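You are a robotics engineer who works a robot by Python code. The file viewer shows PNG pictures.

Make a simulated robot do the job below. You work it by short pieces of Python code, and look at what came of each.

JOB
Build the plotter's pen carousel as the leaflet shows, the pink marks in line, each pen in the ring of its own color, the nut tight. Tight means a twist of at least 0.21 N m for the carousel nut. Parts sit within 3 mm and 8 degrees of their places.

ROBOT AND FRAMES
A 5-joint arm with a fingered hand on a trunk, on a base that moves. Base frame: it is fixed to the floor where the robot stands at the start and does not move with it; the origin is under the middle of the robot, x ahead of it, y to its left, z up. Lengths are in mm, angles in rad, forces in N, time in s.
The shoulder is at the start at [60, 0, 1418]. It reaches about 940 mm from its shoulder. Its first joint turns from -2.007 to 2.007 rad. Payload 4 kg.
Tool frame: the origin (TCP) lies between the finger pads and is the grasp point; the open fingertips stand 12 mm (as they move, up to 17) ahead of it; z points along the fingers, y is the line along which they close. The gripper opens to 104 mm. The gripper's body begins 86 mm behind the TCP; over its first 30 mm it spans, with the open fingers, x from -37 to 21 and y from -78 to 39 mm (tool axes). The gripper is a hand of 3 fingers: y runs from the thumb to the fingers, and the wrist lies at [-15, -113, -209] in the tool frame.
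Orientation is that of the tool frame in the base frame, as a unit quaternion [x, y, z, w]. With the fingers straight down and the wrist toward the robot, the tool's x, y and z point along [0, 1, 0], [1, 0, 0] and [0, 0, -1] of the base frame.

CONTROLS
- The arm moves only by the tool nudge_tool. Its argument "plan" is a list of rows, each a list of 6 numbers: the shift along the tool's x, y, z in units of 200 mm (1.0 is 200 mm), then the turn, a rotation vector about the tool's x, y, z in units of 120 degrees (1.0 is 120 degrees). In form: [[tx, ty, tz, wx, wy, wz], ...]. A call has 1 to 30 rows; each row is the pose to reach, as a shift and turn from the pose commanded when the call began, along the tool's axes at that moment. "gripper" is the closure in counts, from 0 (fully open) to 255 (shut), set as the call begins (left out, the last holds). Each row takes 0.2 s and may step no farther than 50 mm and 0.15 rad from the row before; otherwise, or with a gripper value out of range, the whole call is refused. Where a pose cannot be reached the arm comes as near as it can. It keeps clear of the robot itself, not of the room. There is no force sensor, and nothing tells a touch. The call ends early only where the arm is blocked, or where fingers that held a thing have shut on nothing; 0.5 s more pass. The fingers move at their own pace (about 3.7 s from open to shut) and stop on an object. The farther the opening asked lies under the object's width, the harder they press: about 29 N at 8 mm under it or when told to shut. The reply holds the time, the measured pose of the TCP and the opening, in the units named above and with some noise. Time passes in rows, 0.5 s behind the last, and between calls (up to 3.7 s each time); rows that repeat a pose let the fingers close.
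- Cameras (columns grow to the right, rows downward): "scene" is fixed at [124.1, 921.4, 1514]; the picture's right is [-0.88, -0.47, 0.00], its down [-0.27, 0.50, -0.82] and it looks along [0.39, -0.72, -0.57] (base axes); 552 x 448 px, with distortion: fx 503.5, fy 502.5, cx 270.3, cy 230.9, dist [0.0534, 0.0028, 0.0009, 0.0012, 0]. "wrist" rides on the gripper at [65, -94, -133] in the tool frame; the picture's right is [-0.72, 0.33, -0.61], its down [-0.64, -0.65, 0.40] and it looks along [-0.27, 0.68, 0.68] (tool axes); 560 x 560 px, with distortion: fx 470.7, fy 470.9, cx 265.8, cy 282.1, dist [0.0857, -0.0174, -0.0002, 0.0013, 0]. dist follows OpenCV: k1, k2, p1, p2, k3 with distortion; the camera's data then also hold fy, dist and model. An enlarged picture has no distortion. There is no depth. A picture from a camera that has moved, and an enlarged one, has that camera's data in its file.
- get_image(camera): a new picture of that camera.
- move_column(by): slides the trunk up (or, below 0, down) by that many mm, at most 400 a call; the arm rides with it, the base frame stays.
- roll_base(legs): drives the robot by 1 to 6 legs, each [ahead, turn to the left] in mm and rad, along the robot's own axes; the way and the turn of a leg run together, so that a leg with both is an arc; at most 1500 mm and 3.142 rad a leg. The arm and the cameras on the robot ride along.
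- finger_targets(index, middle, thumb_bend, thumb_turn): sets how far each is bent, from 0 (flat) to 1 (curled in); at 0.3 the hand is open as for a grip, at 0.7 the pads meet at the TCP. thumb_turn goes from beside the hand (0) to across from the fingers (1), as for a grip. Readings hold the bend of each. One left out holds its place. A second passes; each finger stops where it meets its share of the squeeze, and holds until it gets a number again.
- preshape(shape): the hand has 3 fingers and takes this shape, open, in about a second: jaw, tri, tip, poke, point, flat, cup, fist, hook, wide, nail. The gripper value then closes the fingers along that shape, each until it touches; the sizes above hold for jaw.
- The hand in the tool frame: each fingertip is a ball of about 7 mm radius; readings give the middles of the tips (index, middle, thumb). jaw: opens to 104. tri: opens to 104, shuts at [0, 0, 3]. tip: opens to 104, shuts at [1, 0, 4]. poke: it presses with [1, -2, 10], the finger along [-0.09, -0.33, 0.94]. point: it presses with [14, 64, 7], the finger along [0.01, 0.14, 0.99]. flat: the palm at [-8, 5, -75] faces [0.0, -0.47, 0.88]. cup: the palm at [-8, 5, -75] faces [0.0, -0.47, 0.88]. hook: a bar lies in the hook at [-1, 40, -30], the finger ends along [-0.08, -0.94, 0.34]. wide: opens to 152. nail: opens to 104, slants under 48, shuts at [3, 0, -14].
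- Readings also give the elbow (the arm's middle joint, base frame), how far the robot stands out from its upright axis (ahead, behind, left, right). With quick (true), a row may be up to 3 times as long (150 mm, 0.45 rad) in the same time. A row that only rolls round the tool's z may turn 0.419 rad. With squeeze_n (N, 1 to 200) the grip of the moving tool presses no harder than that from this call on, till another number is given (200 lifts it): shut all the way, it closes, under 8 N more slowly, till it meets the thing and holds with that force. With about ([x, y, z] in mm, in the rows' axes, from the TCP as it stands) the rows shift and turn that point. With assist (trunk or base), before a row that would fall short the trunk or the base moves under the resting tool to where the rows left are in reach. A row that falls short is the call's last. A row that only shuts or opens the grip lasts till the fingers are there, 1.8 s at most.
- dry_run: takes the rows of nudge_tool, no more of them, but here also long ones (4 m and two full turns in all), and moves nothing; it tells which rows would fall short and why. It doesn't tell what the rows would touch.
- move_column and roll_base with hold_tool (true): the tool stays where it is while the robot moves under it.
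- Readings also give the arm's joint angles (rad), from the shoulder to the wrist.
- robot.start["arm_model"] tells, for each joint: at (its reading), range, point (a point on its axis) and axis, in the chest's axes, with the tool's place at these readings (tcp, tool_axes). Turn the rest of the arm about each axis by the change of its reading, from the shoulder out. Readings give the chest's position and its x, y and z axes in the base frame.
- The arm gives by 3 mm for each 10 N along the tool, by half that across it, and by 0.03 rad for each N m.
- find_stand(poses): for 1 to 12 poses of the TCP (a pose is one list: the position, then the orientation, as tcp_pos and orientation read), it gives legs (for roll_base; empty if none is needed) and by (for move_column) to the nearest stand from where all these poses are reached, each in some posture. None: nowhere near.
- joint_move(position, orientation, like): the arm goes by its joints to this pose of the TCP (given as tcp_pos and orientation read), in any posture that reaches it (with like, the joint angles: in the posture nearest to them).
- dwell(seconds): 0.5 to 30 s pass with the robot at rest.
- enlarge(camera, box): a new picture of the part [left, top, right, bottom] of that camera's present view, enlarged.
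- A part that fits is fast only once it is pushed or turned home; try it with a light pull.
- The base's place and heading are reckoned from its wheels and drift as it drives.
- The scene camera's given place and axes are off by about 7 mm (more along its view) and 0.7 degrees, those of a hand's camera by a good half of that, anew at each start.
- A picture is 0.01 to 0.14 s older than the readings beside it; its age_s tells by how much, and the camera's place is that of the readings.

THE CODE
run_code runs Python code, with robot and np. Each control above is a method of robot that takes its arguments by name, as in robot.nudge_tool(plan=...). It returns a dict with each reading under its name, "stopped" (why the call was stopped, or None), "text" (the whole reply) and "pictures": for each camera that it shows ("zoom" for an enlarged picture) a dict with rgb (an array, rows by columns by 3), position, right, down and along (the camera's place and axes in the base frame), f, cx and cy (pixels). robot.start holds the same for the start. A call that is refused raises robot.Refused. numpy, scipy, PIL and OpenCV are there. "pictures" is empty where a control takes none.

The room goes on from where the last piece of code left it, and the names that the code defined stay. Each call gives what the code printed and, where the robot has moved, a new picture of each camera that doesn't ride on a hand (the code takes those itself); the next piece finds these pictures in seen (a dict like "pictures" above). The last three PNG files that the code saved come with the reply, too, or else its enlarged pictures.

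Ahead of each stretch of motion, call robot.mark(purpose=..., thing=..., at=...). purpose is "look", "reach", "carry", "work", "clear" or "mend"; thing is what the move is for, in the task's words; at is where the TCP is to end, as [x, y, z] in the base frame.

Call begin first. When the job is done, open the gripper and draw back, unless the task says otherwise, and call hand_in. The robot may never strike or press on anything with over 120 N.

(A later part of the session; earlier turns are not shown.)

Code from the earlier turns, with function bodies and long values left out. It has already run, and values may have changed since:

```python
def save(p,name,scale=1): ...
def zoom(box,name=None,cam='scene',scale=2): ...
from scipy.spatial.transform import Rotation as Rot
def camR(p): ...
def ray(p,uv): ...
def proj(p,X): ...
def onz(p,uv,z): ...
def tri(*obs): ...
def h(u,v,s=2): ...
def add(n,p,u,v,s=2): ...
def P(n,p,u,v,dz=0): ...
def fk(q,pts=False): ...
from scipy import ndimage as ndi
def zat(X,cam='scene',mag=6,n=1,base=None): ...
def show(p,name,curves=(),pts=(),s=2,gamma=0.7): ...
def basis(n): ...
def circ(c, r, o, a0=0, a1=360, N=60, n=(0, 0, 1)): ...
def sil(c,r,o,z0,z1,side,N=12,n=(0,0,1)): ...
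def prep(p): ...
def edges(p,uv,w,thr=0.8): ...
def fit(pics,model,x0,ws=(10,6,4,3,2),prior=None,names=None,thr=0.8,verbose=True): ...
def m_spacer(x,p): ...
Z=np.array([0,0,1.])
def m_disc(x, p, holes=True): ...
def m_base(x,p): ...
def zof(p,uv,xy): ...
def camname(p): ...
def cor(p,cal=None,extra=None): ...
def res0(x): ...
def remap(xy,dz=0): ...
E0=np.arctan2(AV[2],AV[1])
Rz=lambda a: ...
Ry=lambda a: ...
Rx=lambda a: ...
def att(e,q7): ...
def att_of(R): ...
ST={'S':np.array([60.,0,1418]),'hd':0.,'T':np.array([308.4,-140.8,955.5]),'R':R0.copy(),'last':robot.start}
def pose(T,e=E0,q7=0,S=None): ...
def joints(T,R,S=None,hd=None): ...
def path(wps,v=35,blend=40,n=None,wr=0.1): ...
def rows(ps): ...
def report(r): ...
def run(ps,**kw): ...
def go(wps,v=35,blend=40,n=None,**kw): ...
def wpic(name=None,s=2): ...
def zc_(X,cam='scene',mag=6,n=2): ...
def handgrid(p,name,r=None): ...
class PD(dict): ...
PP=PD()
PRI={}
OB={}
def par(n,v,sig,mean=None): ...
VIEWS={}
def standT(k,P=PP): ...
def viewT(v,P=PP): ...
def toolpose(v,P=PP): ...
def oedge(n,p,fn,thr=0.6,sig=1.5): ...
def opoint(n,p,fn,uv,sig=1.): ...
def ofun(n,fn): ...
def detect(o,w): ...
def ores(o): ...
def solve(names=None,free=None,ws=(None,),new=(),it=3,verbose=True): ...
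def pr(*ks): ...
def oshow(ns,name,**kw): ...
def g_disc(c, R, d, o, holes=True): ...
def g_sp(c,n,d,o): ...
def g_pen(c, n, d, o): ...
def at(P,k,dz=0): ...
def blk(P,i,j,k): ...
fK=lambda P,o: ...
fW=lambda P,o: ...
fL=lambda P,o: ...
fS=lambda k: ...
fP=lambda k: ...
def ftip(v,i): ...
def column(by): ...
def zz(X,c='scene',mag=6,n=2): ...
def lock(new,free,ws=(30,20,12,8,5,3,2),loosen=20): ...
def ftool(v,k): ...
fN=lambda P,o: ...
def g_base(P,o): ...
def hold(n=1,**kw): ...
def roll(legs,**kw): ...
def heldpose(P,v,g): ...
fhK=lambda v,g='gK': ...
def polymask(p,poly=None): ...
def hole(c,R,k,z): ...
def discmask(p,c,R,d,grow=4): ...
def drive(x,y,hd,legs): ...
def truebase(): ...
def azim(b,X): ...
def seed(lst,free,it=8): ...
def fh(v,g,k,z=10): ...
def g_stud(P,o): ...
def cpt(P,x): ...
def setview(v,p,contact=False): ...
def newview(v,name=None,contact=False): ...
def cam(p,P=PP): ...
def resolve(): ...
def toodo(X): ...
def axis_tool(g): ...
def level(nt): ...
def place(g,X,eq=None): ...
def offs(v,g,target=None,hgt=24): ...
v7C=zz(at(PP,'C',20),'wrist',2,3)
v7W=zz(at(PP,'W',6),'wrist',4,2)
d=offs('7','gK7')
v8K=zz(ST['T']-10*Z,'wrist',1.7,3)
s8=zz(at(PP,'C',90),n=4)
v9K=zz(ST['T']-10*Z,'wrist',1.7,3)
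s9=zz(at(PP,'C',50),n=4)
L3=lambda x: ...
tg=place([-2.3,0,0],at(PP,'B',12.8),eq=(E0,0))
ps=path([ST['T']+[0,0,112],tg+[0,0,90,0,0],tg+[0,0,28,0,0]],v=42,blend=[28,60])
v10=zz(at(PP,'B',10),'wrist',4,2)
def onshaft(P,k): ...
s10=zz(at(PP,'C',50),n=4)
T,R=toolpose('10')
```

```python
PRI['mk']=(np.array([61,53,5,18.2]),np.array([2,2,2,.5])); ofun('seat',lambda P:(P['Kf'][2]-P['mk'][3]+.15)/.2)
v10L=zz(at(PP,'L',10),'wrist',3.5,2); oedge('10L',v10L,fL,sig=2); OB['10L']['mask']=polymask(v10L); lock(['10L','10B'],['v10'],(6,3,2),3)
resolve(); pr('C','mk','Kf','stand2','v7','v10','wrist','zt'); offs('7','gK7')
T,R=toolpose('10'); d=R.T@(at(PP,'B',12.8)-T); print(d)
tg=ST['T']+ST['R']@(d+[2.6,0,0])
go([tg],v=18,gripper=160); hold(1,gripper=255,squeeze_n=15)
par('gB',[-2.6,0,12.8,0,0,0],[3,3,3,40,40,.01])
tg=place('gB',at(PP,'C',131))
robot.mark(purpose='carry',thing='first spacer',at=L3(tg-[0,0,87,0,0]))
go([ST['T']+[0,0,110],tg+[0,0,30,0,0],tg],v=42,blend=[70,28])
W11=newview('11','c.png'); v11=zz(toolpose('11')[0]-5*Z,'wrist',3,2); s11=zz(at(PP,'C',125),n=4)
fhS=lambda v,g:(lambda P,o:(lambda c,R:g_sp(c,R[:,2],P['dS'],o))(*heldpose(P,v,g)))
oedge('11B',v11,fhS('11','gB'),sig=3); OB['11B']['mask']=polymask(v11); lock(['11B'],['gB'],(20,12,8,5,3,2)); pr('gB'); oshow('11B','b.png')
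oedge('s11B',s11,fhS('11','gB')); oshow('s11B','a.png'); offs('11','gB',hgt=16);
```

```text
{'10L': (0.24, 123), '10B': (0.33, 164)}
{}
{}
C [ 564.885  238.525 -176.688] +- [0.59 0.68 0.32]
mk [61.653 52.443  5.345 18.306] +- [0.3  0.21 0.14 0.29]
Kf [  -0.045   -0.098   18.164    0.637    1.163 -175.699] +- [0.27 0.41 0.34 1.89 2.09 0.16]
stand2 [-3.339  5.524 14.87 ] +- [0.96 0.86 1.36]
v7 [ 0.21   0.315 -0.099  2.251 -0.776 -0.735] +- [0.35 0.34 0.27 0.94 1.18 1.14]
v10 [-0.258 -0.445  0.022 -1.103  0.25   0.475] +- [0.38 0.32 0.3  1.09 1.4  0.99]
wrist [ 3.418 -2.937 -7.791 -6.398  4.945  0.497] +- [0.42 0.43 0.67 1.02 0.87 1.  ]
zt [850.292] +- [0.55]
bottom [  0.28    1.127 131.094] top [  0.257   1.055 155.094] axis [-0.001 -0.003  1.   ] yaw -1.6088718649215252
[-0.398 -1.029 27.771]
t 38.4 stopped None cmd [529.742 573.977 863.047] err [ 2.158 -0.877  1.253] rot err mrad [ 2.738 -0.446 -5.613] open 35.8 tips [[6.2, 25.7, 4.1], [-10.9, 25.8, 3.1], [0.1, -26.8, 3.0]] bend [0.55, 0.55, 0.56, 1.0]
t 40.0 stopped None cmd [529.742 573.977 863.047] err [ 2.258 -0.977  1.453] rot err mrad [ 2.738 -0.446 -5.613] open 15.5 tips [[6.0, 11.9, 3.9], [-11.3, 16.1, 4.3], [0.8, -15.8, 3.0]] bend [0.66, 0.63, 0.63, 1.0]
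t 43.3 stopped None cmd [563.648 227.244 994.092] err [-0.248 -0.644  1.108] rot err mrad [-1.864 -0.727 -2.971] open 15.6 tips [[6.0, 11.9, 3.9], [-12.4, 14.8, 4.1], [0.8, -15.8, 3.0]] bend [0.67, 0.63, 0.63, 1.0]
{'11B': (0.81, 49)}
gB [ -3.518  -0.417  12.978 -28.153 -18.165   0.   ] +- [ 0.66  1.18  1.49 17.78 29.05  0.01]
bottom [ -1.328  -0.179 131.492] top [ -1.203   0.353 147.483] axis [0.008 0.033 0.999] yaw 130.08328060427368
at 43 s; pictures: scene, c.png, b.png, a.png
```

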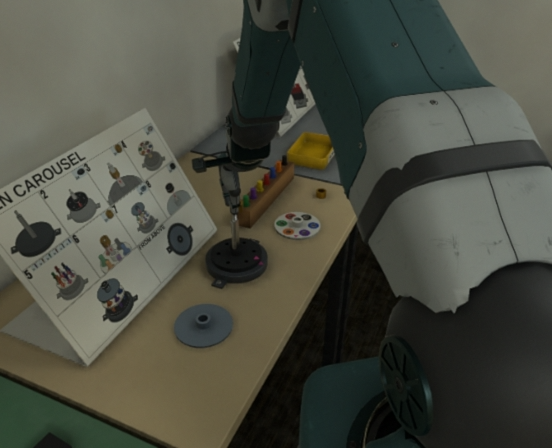

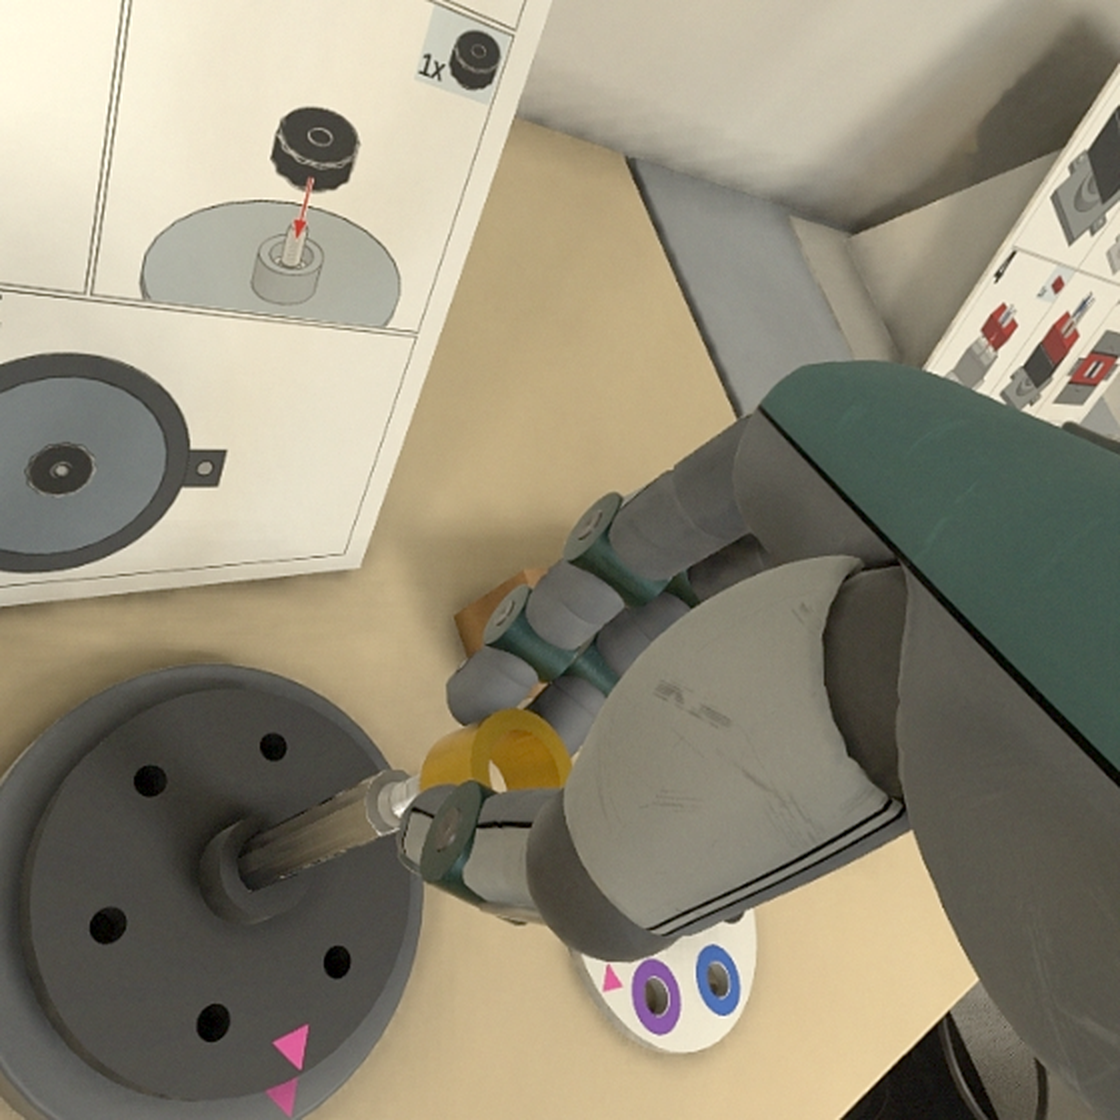

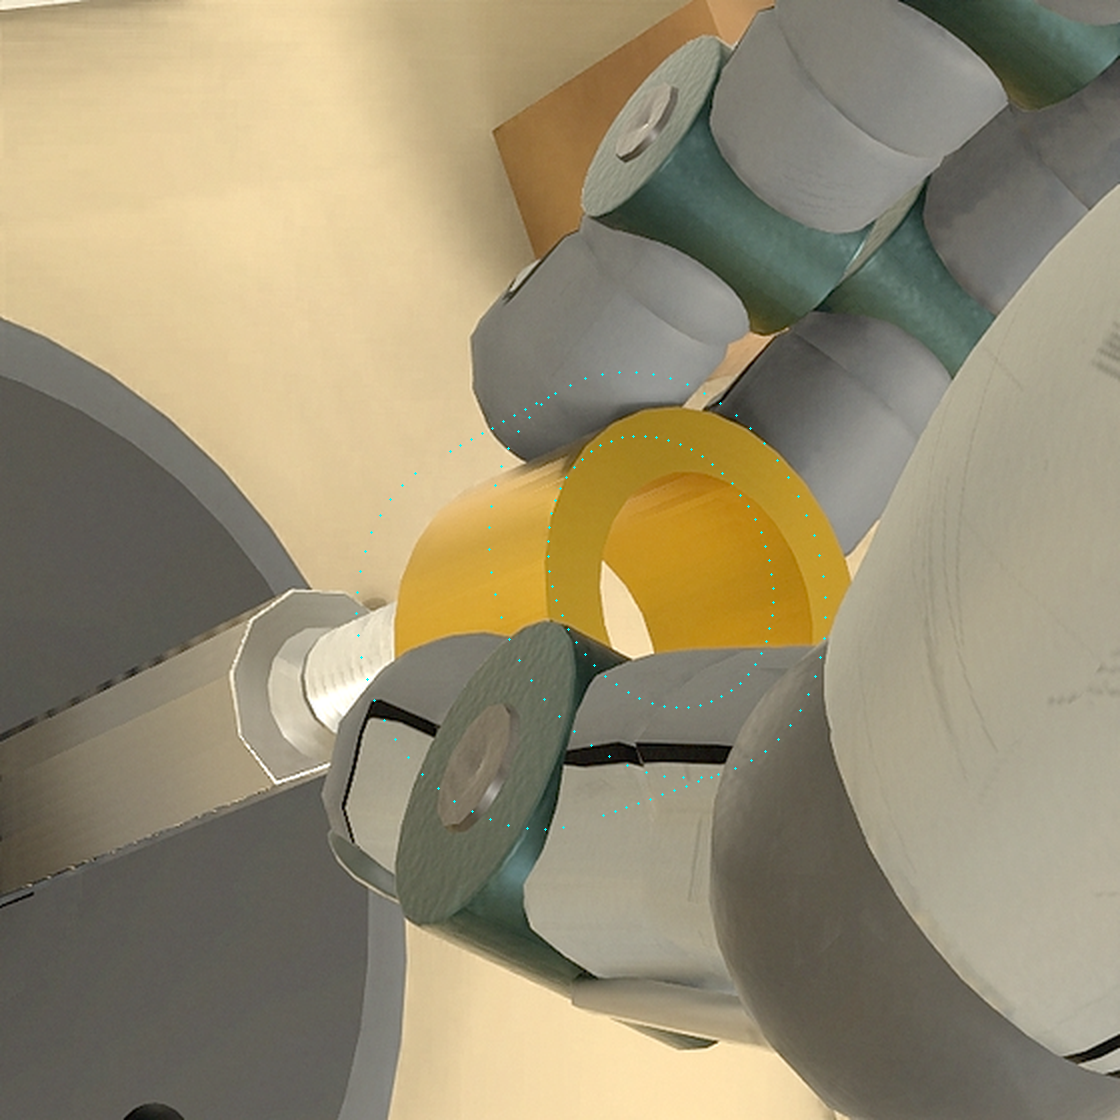

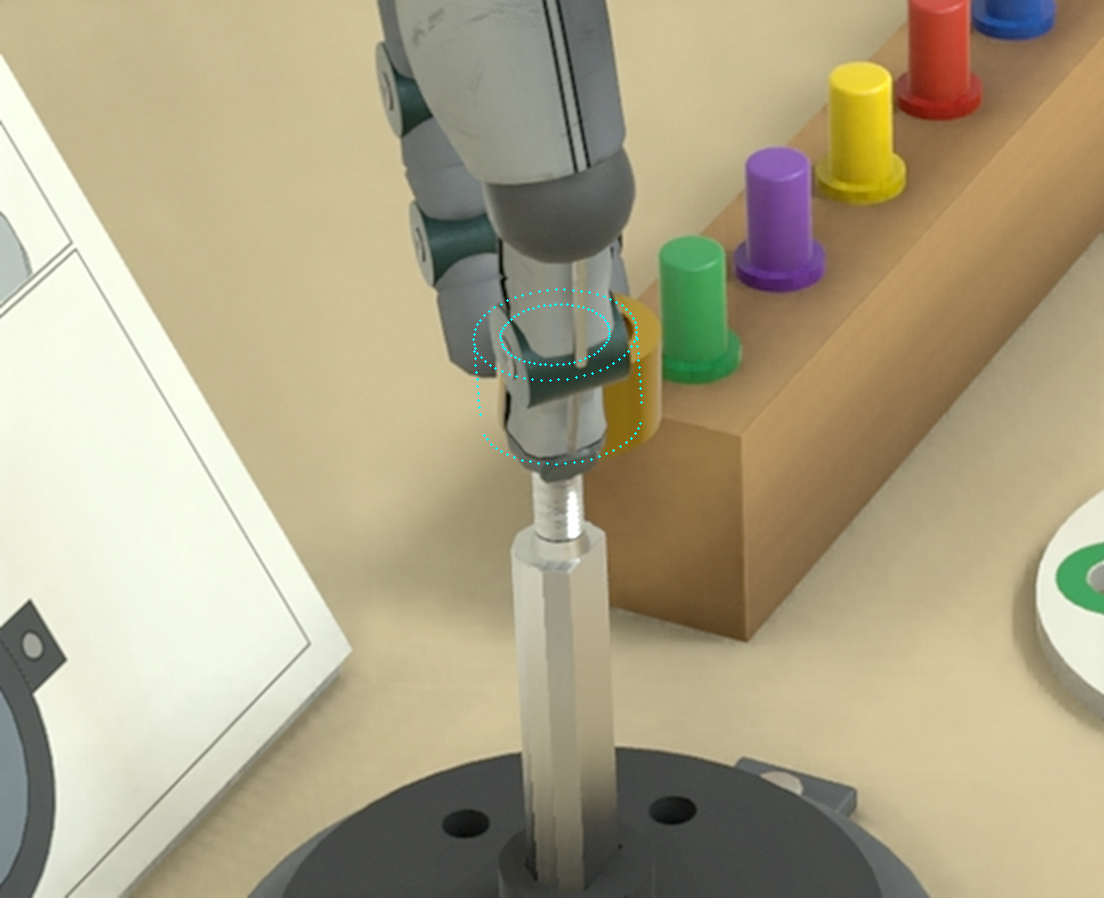

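```python
def fax(v,g,z): return lambda P:(lambda c,R:c+R[:,2]*z)(*heldpose(P,v,g))
def colmask(p,test,grow=5):
    g=ndi.gaussian_filter(np.asarray(p['rgb'],float),(1,1,0)); return ndi.binary_dilation(ndi.binary_opening(test(g[...,0]+1,g[...,1]+1,g[...,2]+1),iterations=1),iterations=grow)
brass=lambda r,g,b:(b/r<0.42)&(g/r>0.55)&(g/r<0.85)
fKf=lambda P,o:g_disc(*onshaft(P,'Kf'),P['dK'],o)
v11C=zz(at(PP,'C',30),'wrist',2,2); oedge('11Kf',v11C,fKf,.4,2); lock(['11Kf'],['v11'],(8,5,3,2),3); pr('v11')
par('gB',[-7,-1,12.8,0,0,0],[5,5,2,60,60,.01])
seed([(v11,fax('11','gB',16),(706,607)),(s11,fax('11','gB',16),(581,332))],['gB'])
OB['11B']['mask']=colmask(v11,brass,12); OB['11B']['mask'][312:,:]=False; OB['s11B']['mask']=colmask(s11,brass,3); OB['s11B']['mask'][:,:306]=False
lock(['11B','s11B'],['gB'],(12,8,5,3,2)); lock(['11B','s11B','11Kf'],['gB','v11'],(3,2),2); pr('gB'); offs('11','gB',hgt=16); oshow('11B','b.png'); oshow('s11B','a.png')
```

```text
{'11Kf': (0.02, 293)}
v11 [-0.129  0.205  0.248  0.875  1.561  1.917] +- [0.35 0.31 0.27 2.97 2.94 1.84]
seed [ 0.176  0.169 -0.592 -0.097]
{'11B': (0.1, 80), 's11B': (0.24, 53)}
{'11B': (0.05, 80), 's11B': (0.26, 53), '11Kf': (0.03, 293)}
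gB [-6.347 -1.001 12.709 33.001  6.473  0.   ] +- [ 0.3   0.47  0.54  8.22 12.26  0.01]
bottom [ -4.002  -1.492 131.986] top [ -4.302  -1.93  147.977] axis [-0.019 -0.027  0.999] yaw 130.1674270040587
at 43 s; pictures: b.png, a.png
```

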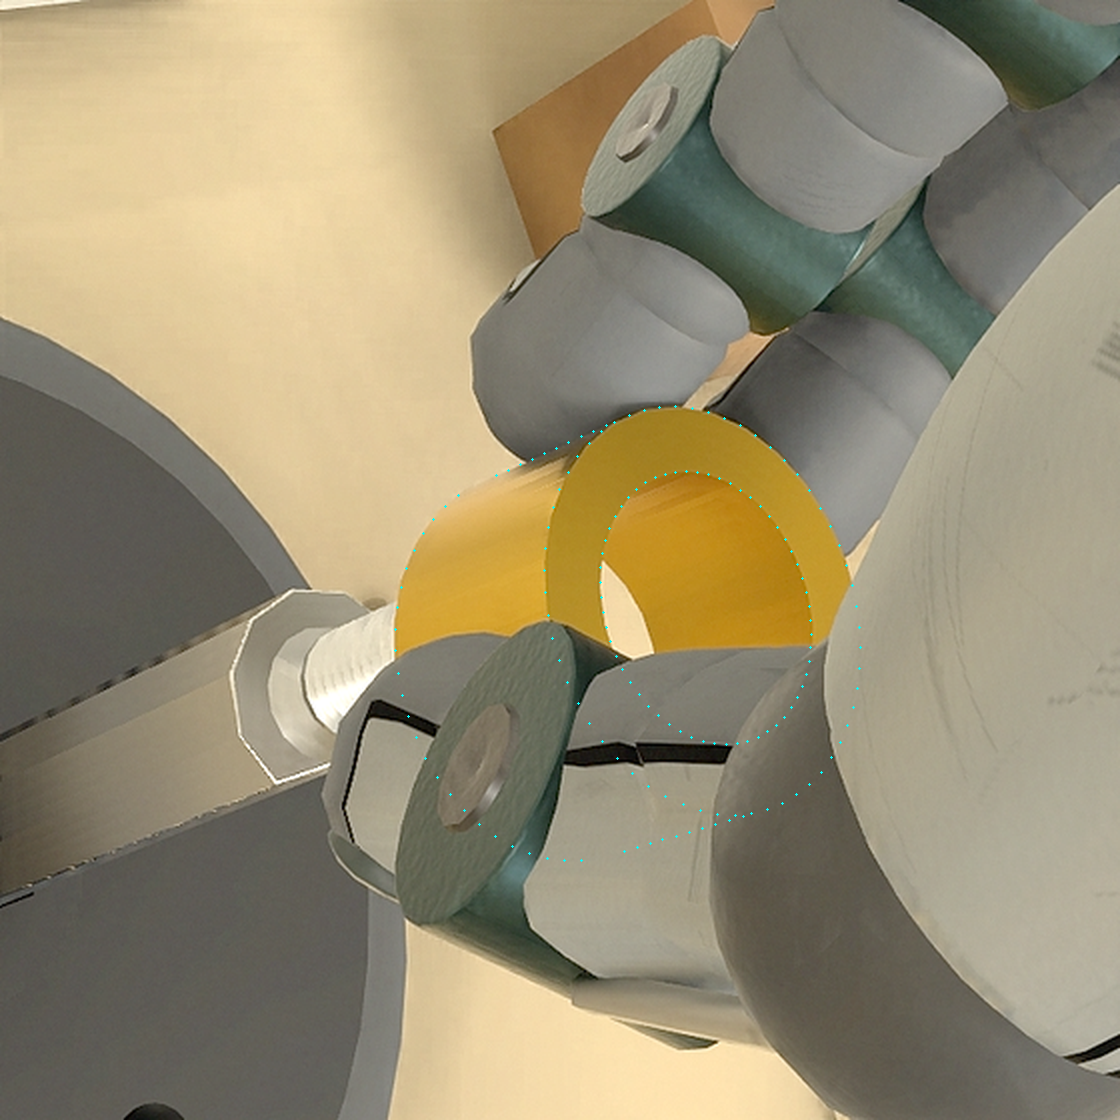

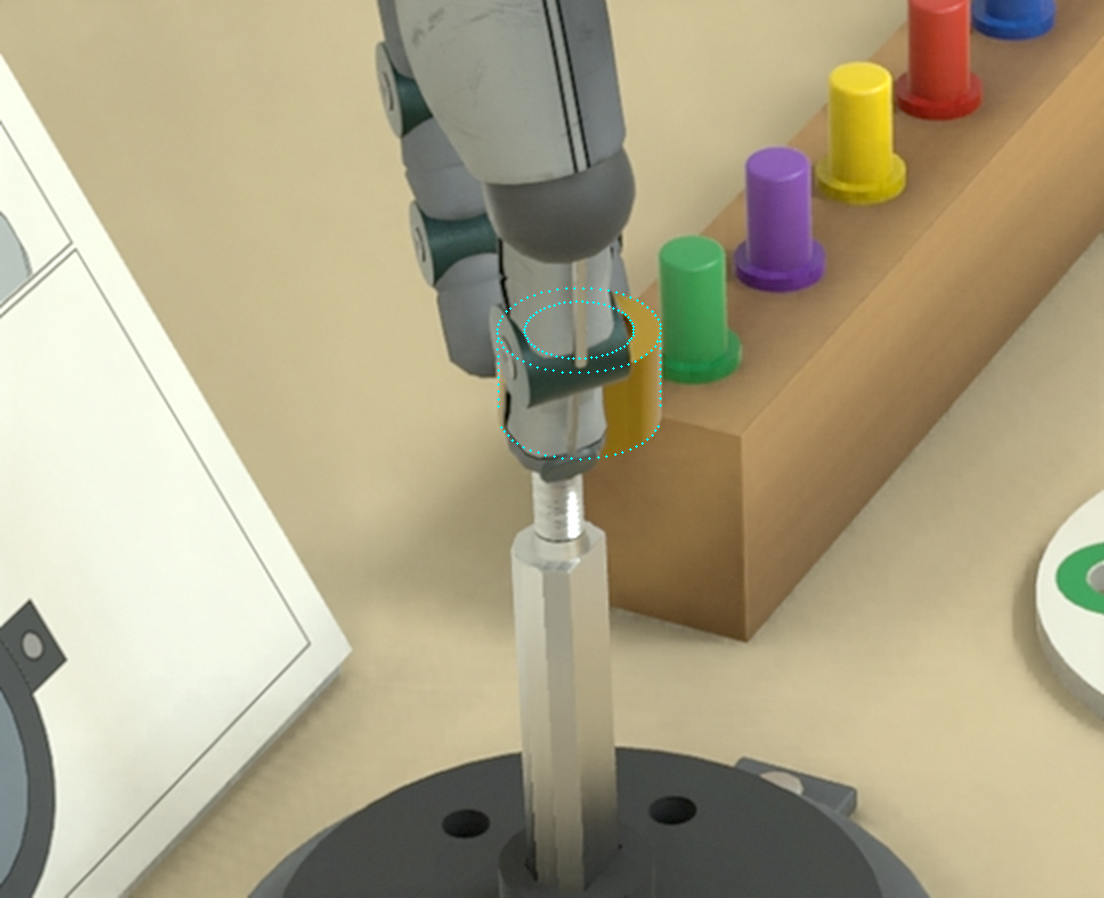

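```python
def resid(v,g):
    V=VIEWS[v]; Rs,ts=standT(V['stand']); off=PP[g][:3] if isinstance(g,str) else np.array(g,float); T,R=toolpose(v)
    return T+R@off-(Rs@(V['cT']+V['cR']@off)+ts)
dl=resid('11','gB'); print(dl)
a=place('gB',at(PP,'C',129)-dl); b=place('gB',at(PP,'C',92)-dl)
ps=path([a],n=2); T_,R_=ST['T'],ST['R']; ST['T'],ST['R']=ps[-1]; ps+=path([b],v=10); ST['T'],ST['R']=T_,R_
run(ps)
W12=newview('12','c.png',contact=True); s12=zz(at(PP,'C',90),n=2); show(s12,'a.png')
```

```text
[-0.594  0.36   0.895]
t 45.4 stopped None cmd [567.709 229.308 953.896] err [-0.609 -0.708  1.304] rot err mrad [ 0.335 -4.125 -3.741] open 15.3 tips [[7.6, 9.7, 4.2], [-11.5, 16.4, 4.1], [0.8, -15.8, 3.0]] bend [0.67, 0.63, 0.63, 1.0]
at 45 s; pictures: scene, c.png, a.png
```

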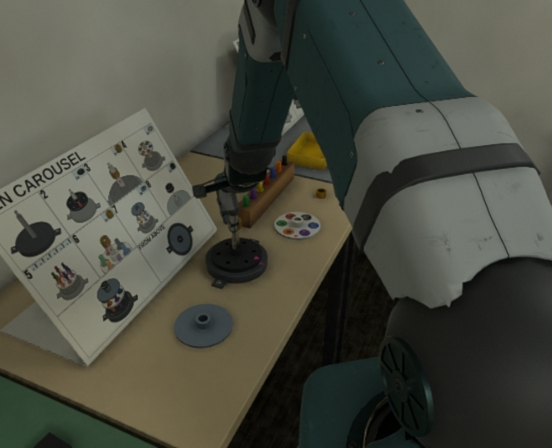

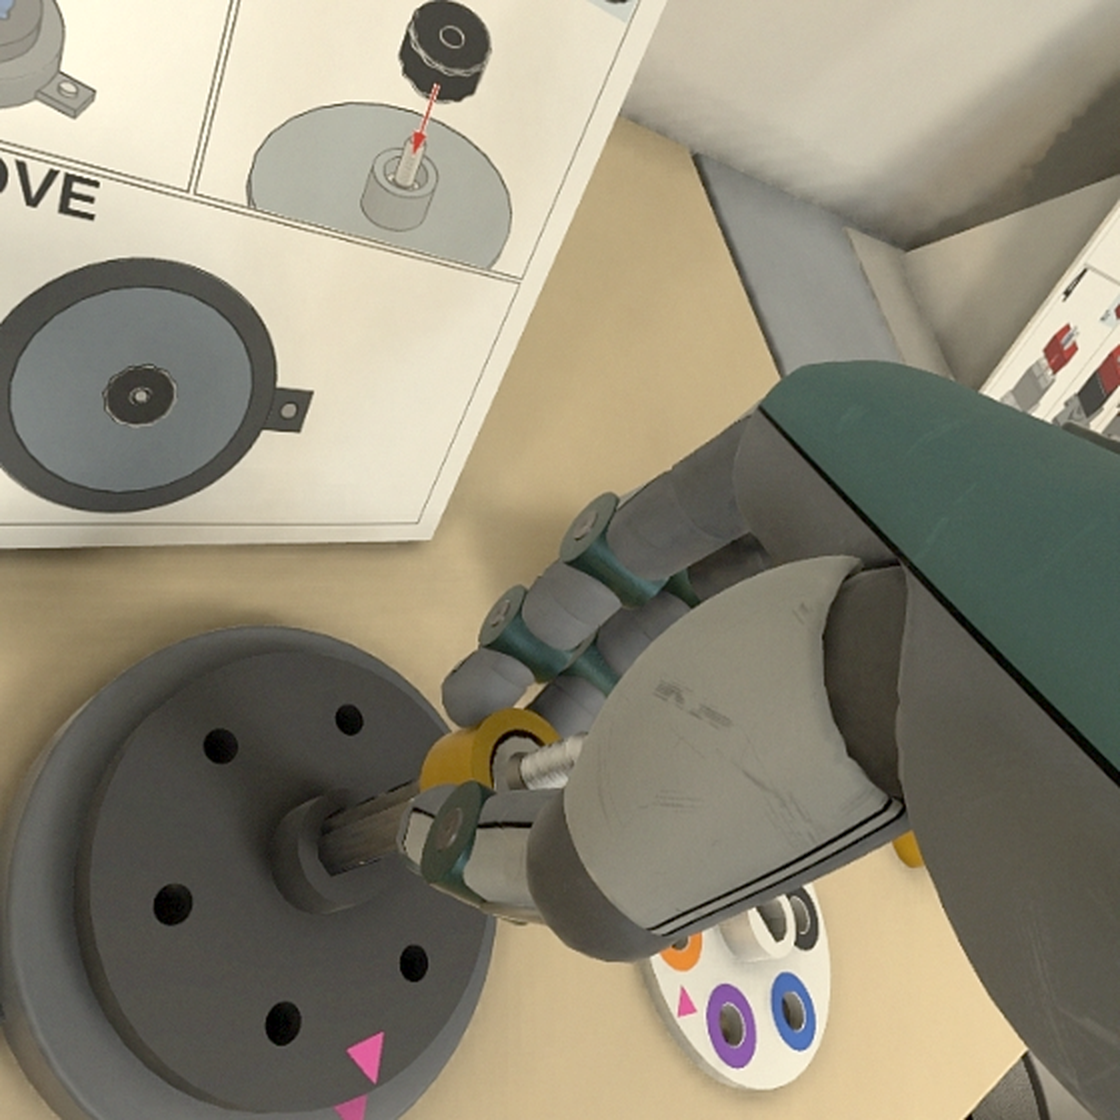

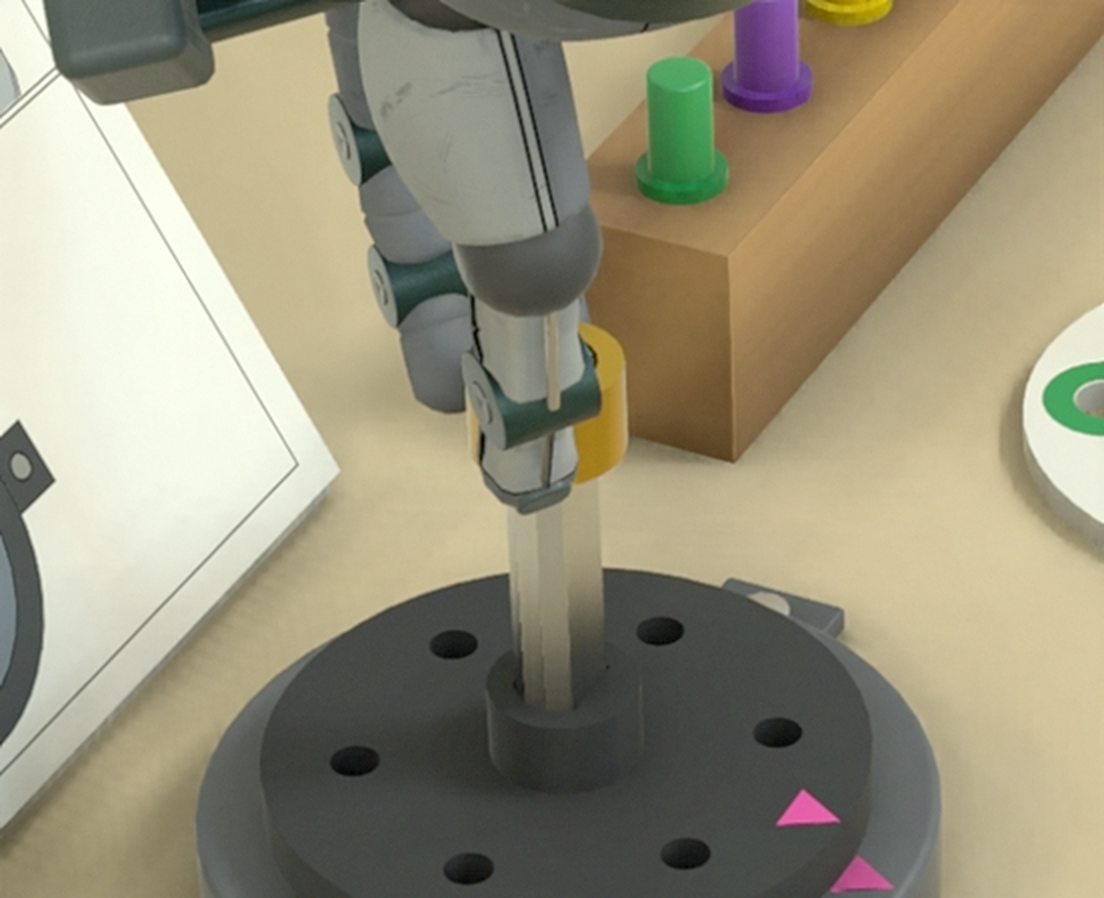

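```python
go([ST['T']-[0,0,48]],v=14)
robot.mark(purpose='clear',thing='first spacer',at=L3(ST['T']+[0,0,95]))
hold(1,gripper=135)
tg=place([-1.8,0,0],at(PP,'W',18),eq=(E0,0))
robot.mark(purpose='reach',thing='white disc with the colored rings',at=L3(tg))
ps=path([ST['T']+[0,0,112],tg+[0,0,110,0,0]],v=40,blend=26); print(joints(*ps[-1]),np.array([p[0] for p in ps]))
run(ps); column(-80)
W13=newview('13'); v13=zz(at(PP,'W',10),'wrist',1.8,2); oedge('13W',v13,fW,sig=2); lock(['13W'],['v13'],(20,14,8,5,3,2),5); pr('v13'); oshow('13W','b.png')
s13=zz(at(PP,'C',50),n=3); par('Bf',[0,0,42,0,0,0],[.5,.5,10,20,20,.01]); oedge('sBf',s13,lambda P,o:(lambda c,R:g_sp(c,R[:,2],P['dS'],o))(*onshaft(P,'Bf'))); lock(['sBf'],['Bf'],(6,3,2)); pr('Bf'); oshow('sBf','a.png')
T,R=toolpose('13'); print('hub in tool',R.T@(at(PP,'W',18)-T),'tool z',R[:,2])
```

```text
t 46.8 stopped None cmd [567.709 229.308 905.896] err [ 1.291 -1.008  0.404] rot err mrad [ 1.073 -5.929 -3.645] open 15.3 tips [[7.6, 9.7, 4.2], [-11.5, 16.4, 4.1], [0.8, -15.8, 3.0]] bend [0.67, 0.63, 0.63, 1.0]
t 48.2 stopped None cmd [567.709 229.308 905.896] err [ 1.191 -1.008  0.704] rot err mrad [ 1.073 -5.929 -3.645] open 48.4 tips [[6.0, 31.9, 3.6], [-10.8, 31.9, 3.7], [-0.2, -32.9, 3.7]] bend [0.51, 0.51, 0.51, 1.0]
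[1.733 1.308 0.    0.841 0.    0.347 0.   ] [[ 567.709  229.308  915.747]
 [ 567.709  229.308  939.673]
 [ 567.709  229.308  977.672]
 [ 564.64   220.173 1012.032]
 [ 552.843  185.059 1008.189]
 [ 541.069  150.013 1000.501]
 [ 529.295  114.967  992.813]
 [ 517.521   79.921  985.126]
 [ 510.108   57.855  980.285]
 [ 507.055   48.769  978.292]]
t 50.7 stopped None cmd [507.055  48.769 978.292] err [-0.355 -1.369  2.108] rot err mrad [ 2.456 -1.405 -2.924] open 48.4 tips [[6.0, 31.9, 3.6], [-10.8, 31.9, 3.7], [0.2, -31.7, 3.0]] bend [0.51, 0.51, 0.51, 1.0]
t 52.3 stopped None cmd [507.055  48.769 898.292] err [-1.455 -0.269  2.208] rot err mrad [ 2.456 -1.405 -2.924] open 48.4 tips [[6.0, 31.9, 3.6], [-10.8, 31.9, 3.7], [0.2, -31.7, 3.0]] bend [0.51, 0.51, 0.51, 1.0]
[61.5, 665.5, 1221.2]
{'13W': (0.24, 296)}
v13 [-0.727 -0.18   1.198 -0.623  0.457  0.72 ] +- [0.14 0.11 0.2  2.87 3.04 1.91]
{'sBf': (0.19, 161)}
Bf [ 0.379  0.243 42.444 -2.322  5.484  0.   ] +- [0.29 0.42 0.39 8.2  8.48 0.01]
hub in tool [-0.504  0.476 32.07 ] tool z [-0.  0. -1.]
at 52 s; pictures: scene, b.png, a.png
```

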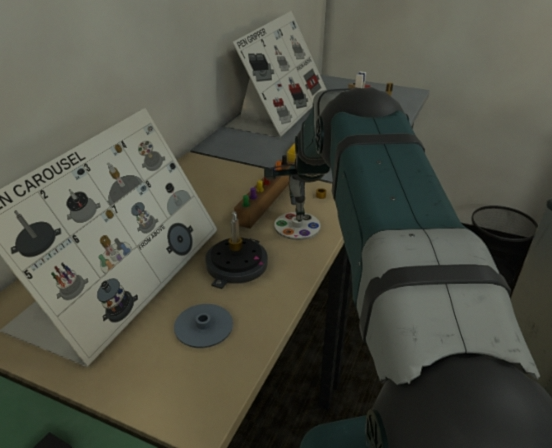

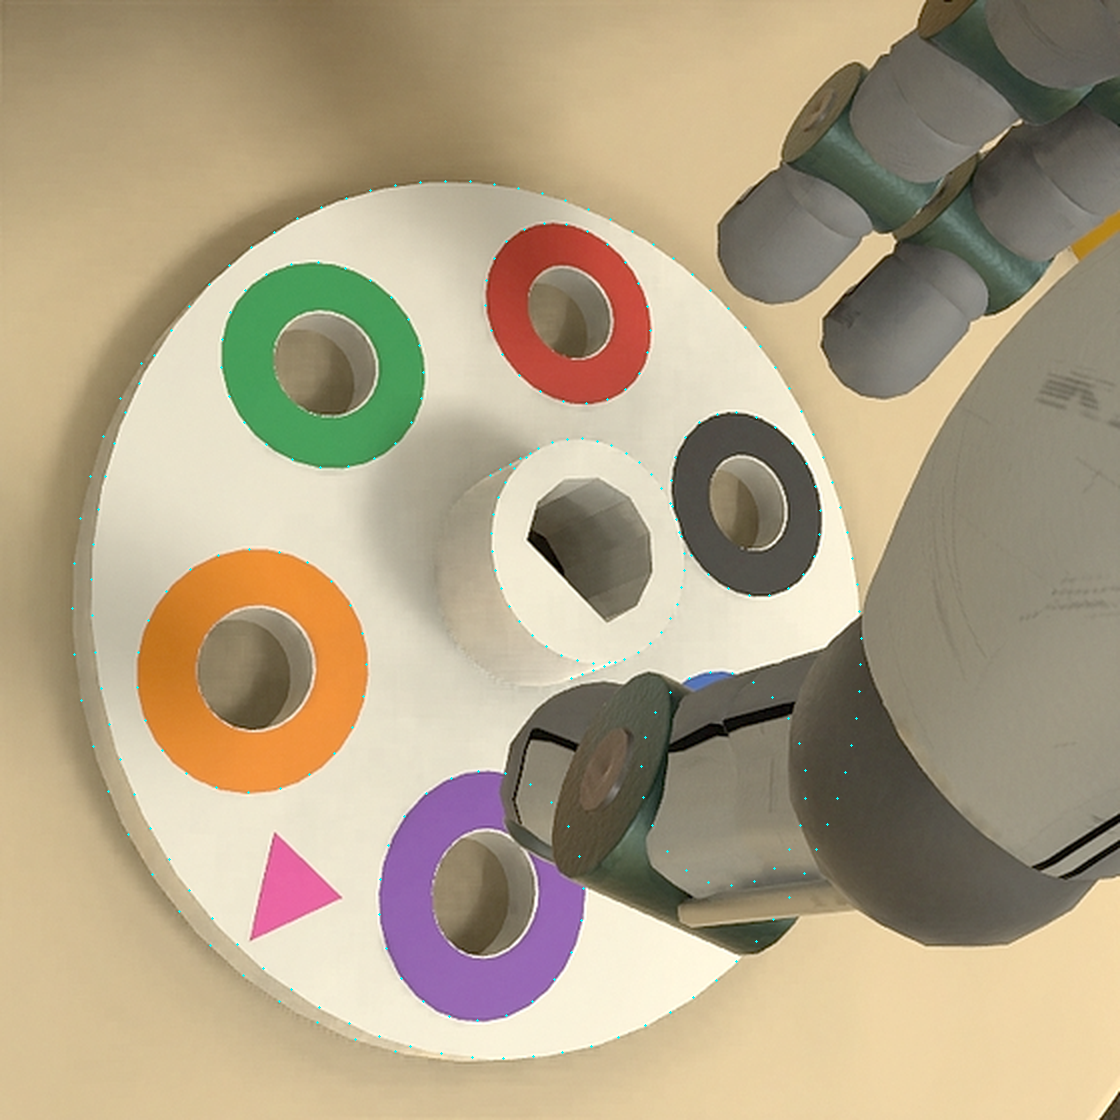

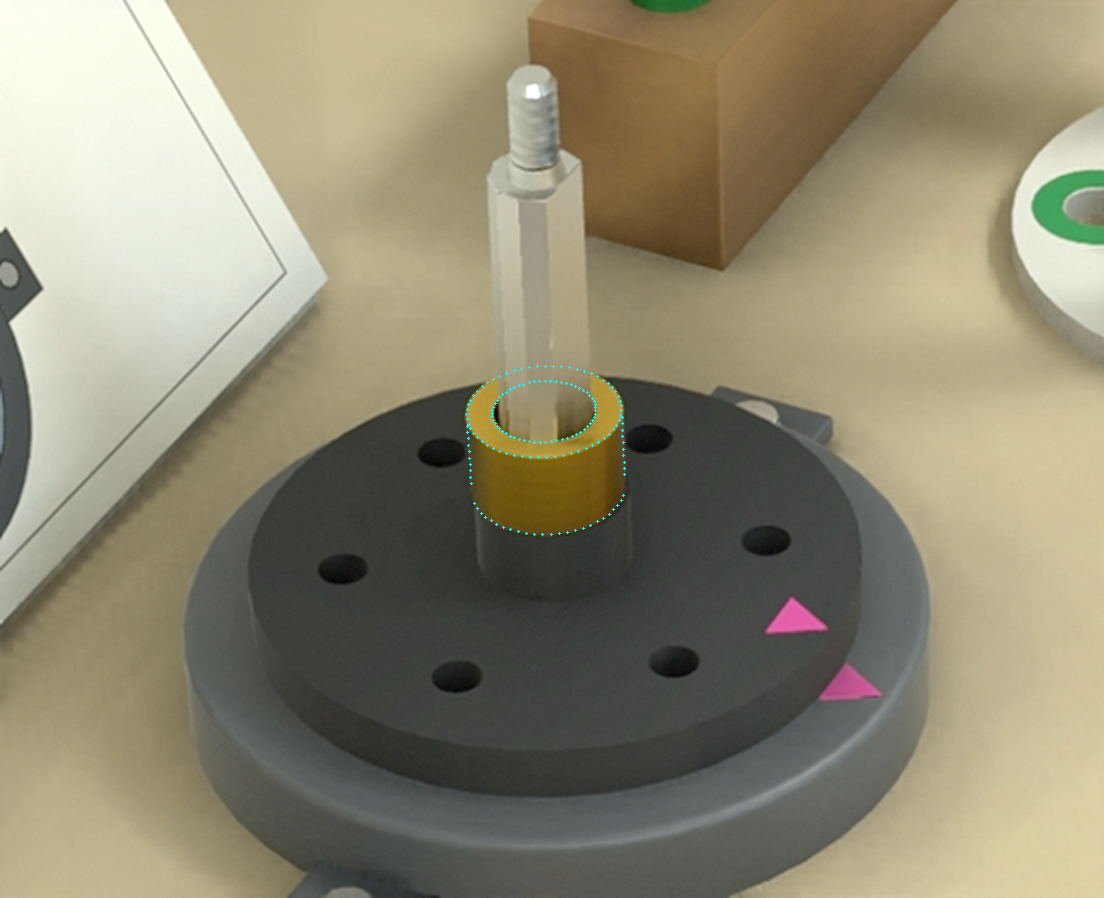

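```python
d=R.T@(at(PP,'W',17.8)-T); tg=ST['T']+ST['R']@(d+[1.8,0,0])
go([tg],v=18,gripper=155); hold(1,gripper=255,squeeze_n=18)
robot.mark(purpose='carry',thing='white disc with the colored rings',at=[565,238,926])
S=ST['S']; a=np.radians(-55)
ps=path([ST['T']+[0,0,140],[S[0]+425*np.cos(a),S[1]+425*np.sin(a),1020]],v=42,blend=70); print(joints(*ps[-1]),np.array([p[0] for p in ps]))
run(ps)
W14=newview('14'); v14=zz(toolpose('14')[0]-10*Z,'wrist',1.7,2); s14=zz(toolpose('14')[0]-10*Z,n=3)
par('gW',[-2.5,0,17.8,0,0,111.5-np.degrees(att_of(toolpose('13')[1])[2])],[3,3,3,50,50,5]); print(PP['gW'])
fhW=lambda v,g:(lambda P,o:g_disc(*heldpose(P,v,g),P['dW'],o))
oedge('14W',v14,fhW('14','gW'),sig=2); OB['14W']['mask']=polymask(v14); lock(['14W'],['gW'],(14,8,5,3,2)); pr('gW'); oshow('14W','a.png')
oedge('s14W',s14,fhW('14','gW')); lock(['s14W'],['v14'],(8,5,3,2),2); pr('v14')
print('need',-176.2+360-PP['gW'][5])
for L in (380,400,420,440):
    b=drive(*truebase(),[[-100,0.98],[-L,0],[-100,-0.5]]); print(L,b,azim(b,PP['C'][:2]),azim(b,PP['N'][:2]),azim(b,PP['A'][:2]))
```

```text
t 53.5 stopped None cmd [508.414  49.015 866.022] err [-1.614 -0.315  1.678] rot err mrad [-1.432 -2.409 -4.532] open 41.0 tips [[5.9, 28.1, 3.8], [-11.4, 26.5, 4.4], [-0.4, -27.7, 2.8]] bend [0.54, 0.55, 0.54, 1.0]
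t 55.3 stopped None cmd [508.414  49.015 866.022] err [-1.414 -0.315  1.778] rot err mrad [ 0.498 -1.881 -6.984] open 17.1 tips [[6.2, 16.0, 3.9], [-10.6, 13.9, 4.0], [-1.0, -18.6, 2.7]] bend [0.64, 0.64, 0.62, 1.0]
[ 1.688  0.273  0.     2.432  0.    -0.209  0.   ] [[ 508.414   49.015  877.099]
 [ 508.414   49.015  904.   ]
 [ 508.192   49.441  946.712]
 [ 501.506   62.263  986.188]
 [ 484.626   94.635 1006.683]
 [ 464.946  132.376 1009.826]
 [ 445.207  170.229 1011.554]
 [ 425.468  208.082 1013.282]
 [ 405.73   245.935 1015.009]
 [ 385.991  283.789 1016.737]
 [ 366.252  321.642 1018.464]
 [ 353.824  345.475 1019.552]
 [ 348.707  355.289 1020.   ]]
t 58.4 stopped None cmd [ 348.707  355.289 1020.   ] err [-0.607  0.211  0.   ] rot err mrad [ 0.507 -1.824 -7.662] open 16.5 tips [[6.2, 16.0, 3.9], [-12.3, 13.8, 3.1], [-1.3, -17.0, 3.1]] bend [0.64, 0.65, 0.62, 1.0]
[ -2.5     0.     17.8     0.      0.    170.273]
{'14W': (0.21, 189)}
gW [ -1.682  -1.132  17.56   -6.118   9.466 173.538] +- [0.11 0.13 0.18 4.61 4.21 0.15]
{'s14W': (0.25, 283)}
v14 [-0.313  0.283  0.363 -2.458  0.002 -0.539] +- [0.17 0.43 0.4  1.49 1.51 1.64]
need 10.262074604370923
380 [ 54.552 106.223   1.188] (np.float64(7.266985206628682), np.float64(494.31991204495733)) (np.float64(-4.877535660088381), np.float64(777.4564301912073)) (np.float64(-31.19835896108925), np.float64(505.563449029857))
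400 [56.892 86.36   1.188] (np.float64(9.582550426013224), np.float64(495.5212505514941)) (np.float64(-3.4266143616260702), np.float64(774.0638627093299)) (np.float64(-29.366533592105874), np.float64(494.01016296586937))
420 [59.232 66.498  1.188] (np.float64(11.886001865373913), np.float64(497.5243150360581)) (np.float64(-1.9631440056702483), np.float64(771.1752240958737)) (np.float64(-27.44713931654585), np.float64(483.00898669917603))
440 [61.572 46.635  1.188] (np.float64(14.170098539015555), np.float64(500.31947629098045)) (np.float64(-0.4889019457574957), np.float64(768.7961946876126)) (np.float64(-25.438513835713046), np.float64(472.59847793953463))
at 58 s; pictures: scene, a.png
```

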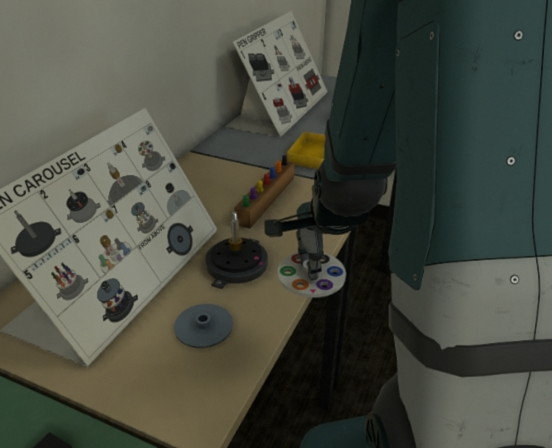

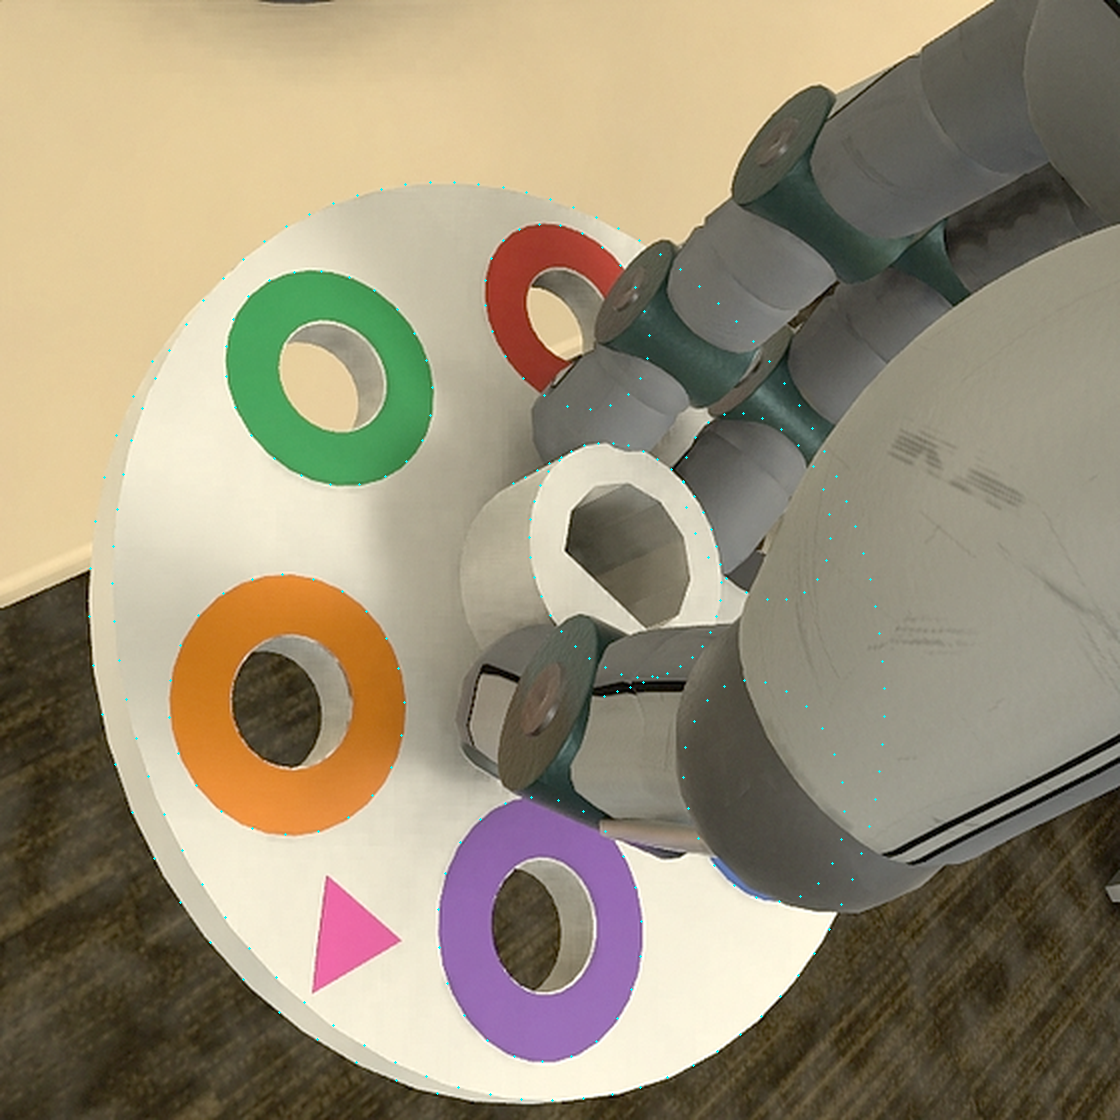

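```python
r=roll([[-100,0.98],[-407,0],[-100,-0.5]])
W15=newview('15','c.png'); s15=zz(toolpose('15')[0]-10*Z,n=3); v15=zz(toolpose('15')[0]-10*Z,'wrist',1.7,2)
par('gW15',PP['gW'],[3,3,3,30,30,5]); oedge('15W',v15,fhW('15','gW15'),sig=2); OB['15W']['mask']=polymask(v15); lock(['15W'],['gW15'],(14,8,5,3,2)); pr('gW15')
oedge('s15W',s15,fhW('15','gW15')); oshow('s15W','a.png')
```

```text
t 65.3 stopped None cmd [ 463.859  -71.224 1020.   ] err [-1.259  0.724  1.1  ] rot err mrad [ 0.202 -4.406 -5.159] open 16.8 tips [[6.2, 16.0, 3.9], [-10.6, 13.1, 4.8], [0.2, -18.3, 3.0]] bend [0.64, 0.65, 0.62, 1.0]
clock: 65.3
tcp_pos: [462.6, -70.5, 1021.1]
orientation: [0.864, 0.504, 0.002, 0.001]
opening: 16.8
shape: jaw
bend: [0.64, 0.65, 0.62, 1.0]
fingertips: [[6.2, 16.0, 3.9], [-10.6, 13.1, 4.8], [0.2, -18.3, 3.0]]
joint angles: [1.691, 0.278, 0.0, 2.44, 0.0, -0.227, 0.003]
elbow: [195.7, 59.6, 1535.9]
trunk travel left (down, up): [-734.0, 256.0]
robot x, y, heading: [62.6, 69.0, 1.178]
stands out: [286.0, 286.0, 326.0, 475.0]
chest position: [63.1, 68.0, 1221.1]
chest axes: [[0.3816, 0.9243, -0.0001], [-0.9243, 0.3816, 0.0001], [0.0001, 0.0, 1.0]]
{'15W': (0.23, 188)}
gW15 [ -1.706  -1.299  17.547 -14.336   6.772 170.802] +- [0.11 0.13 0.18 4.6  4.29 0.14]
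at 65 s; pictures: scene, c.png, a.png
```

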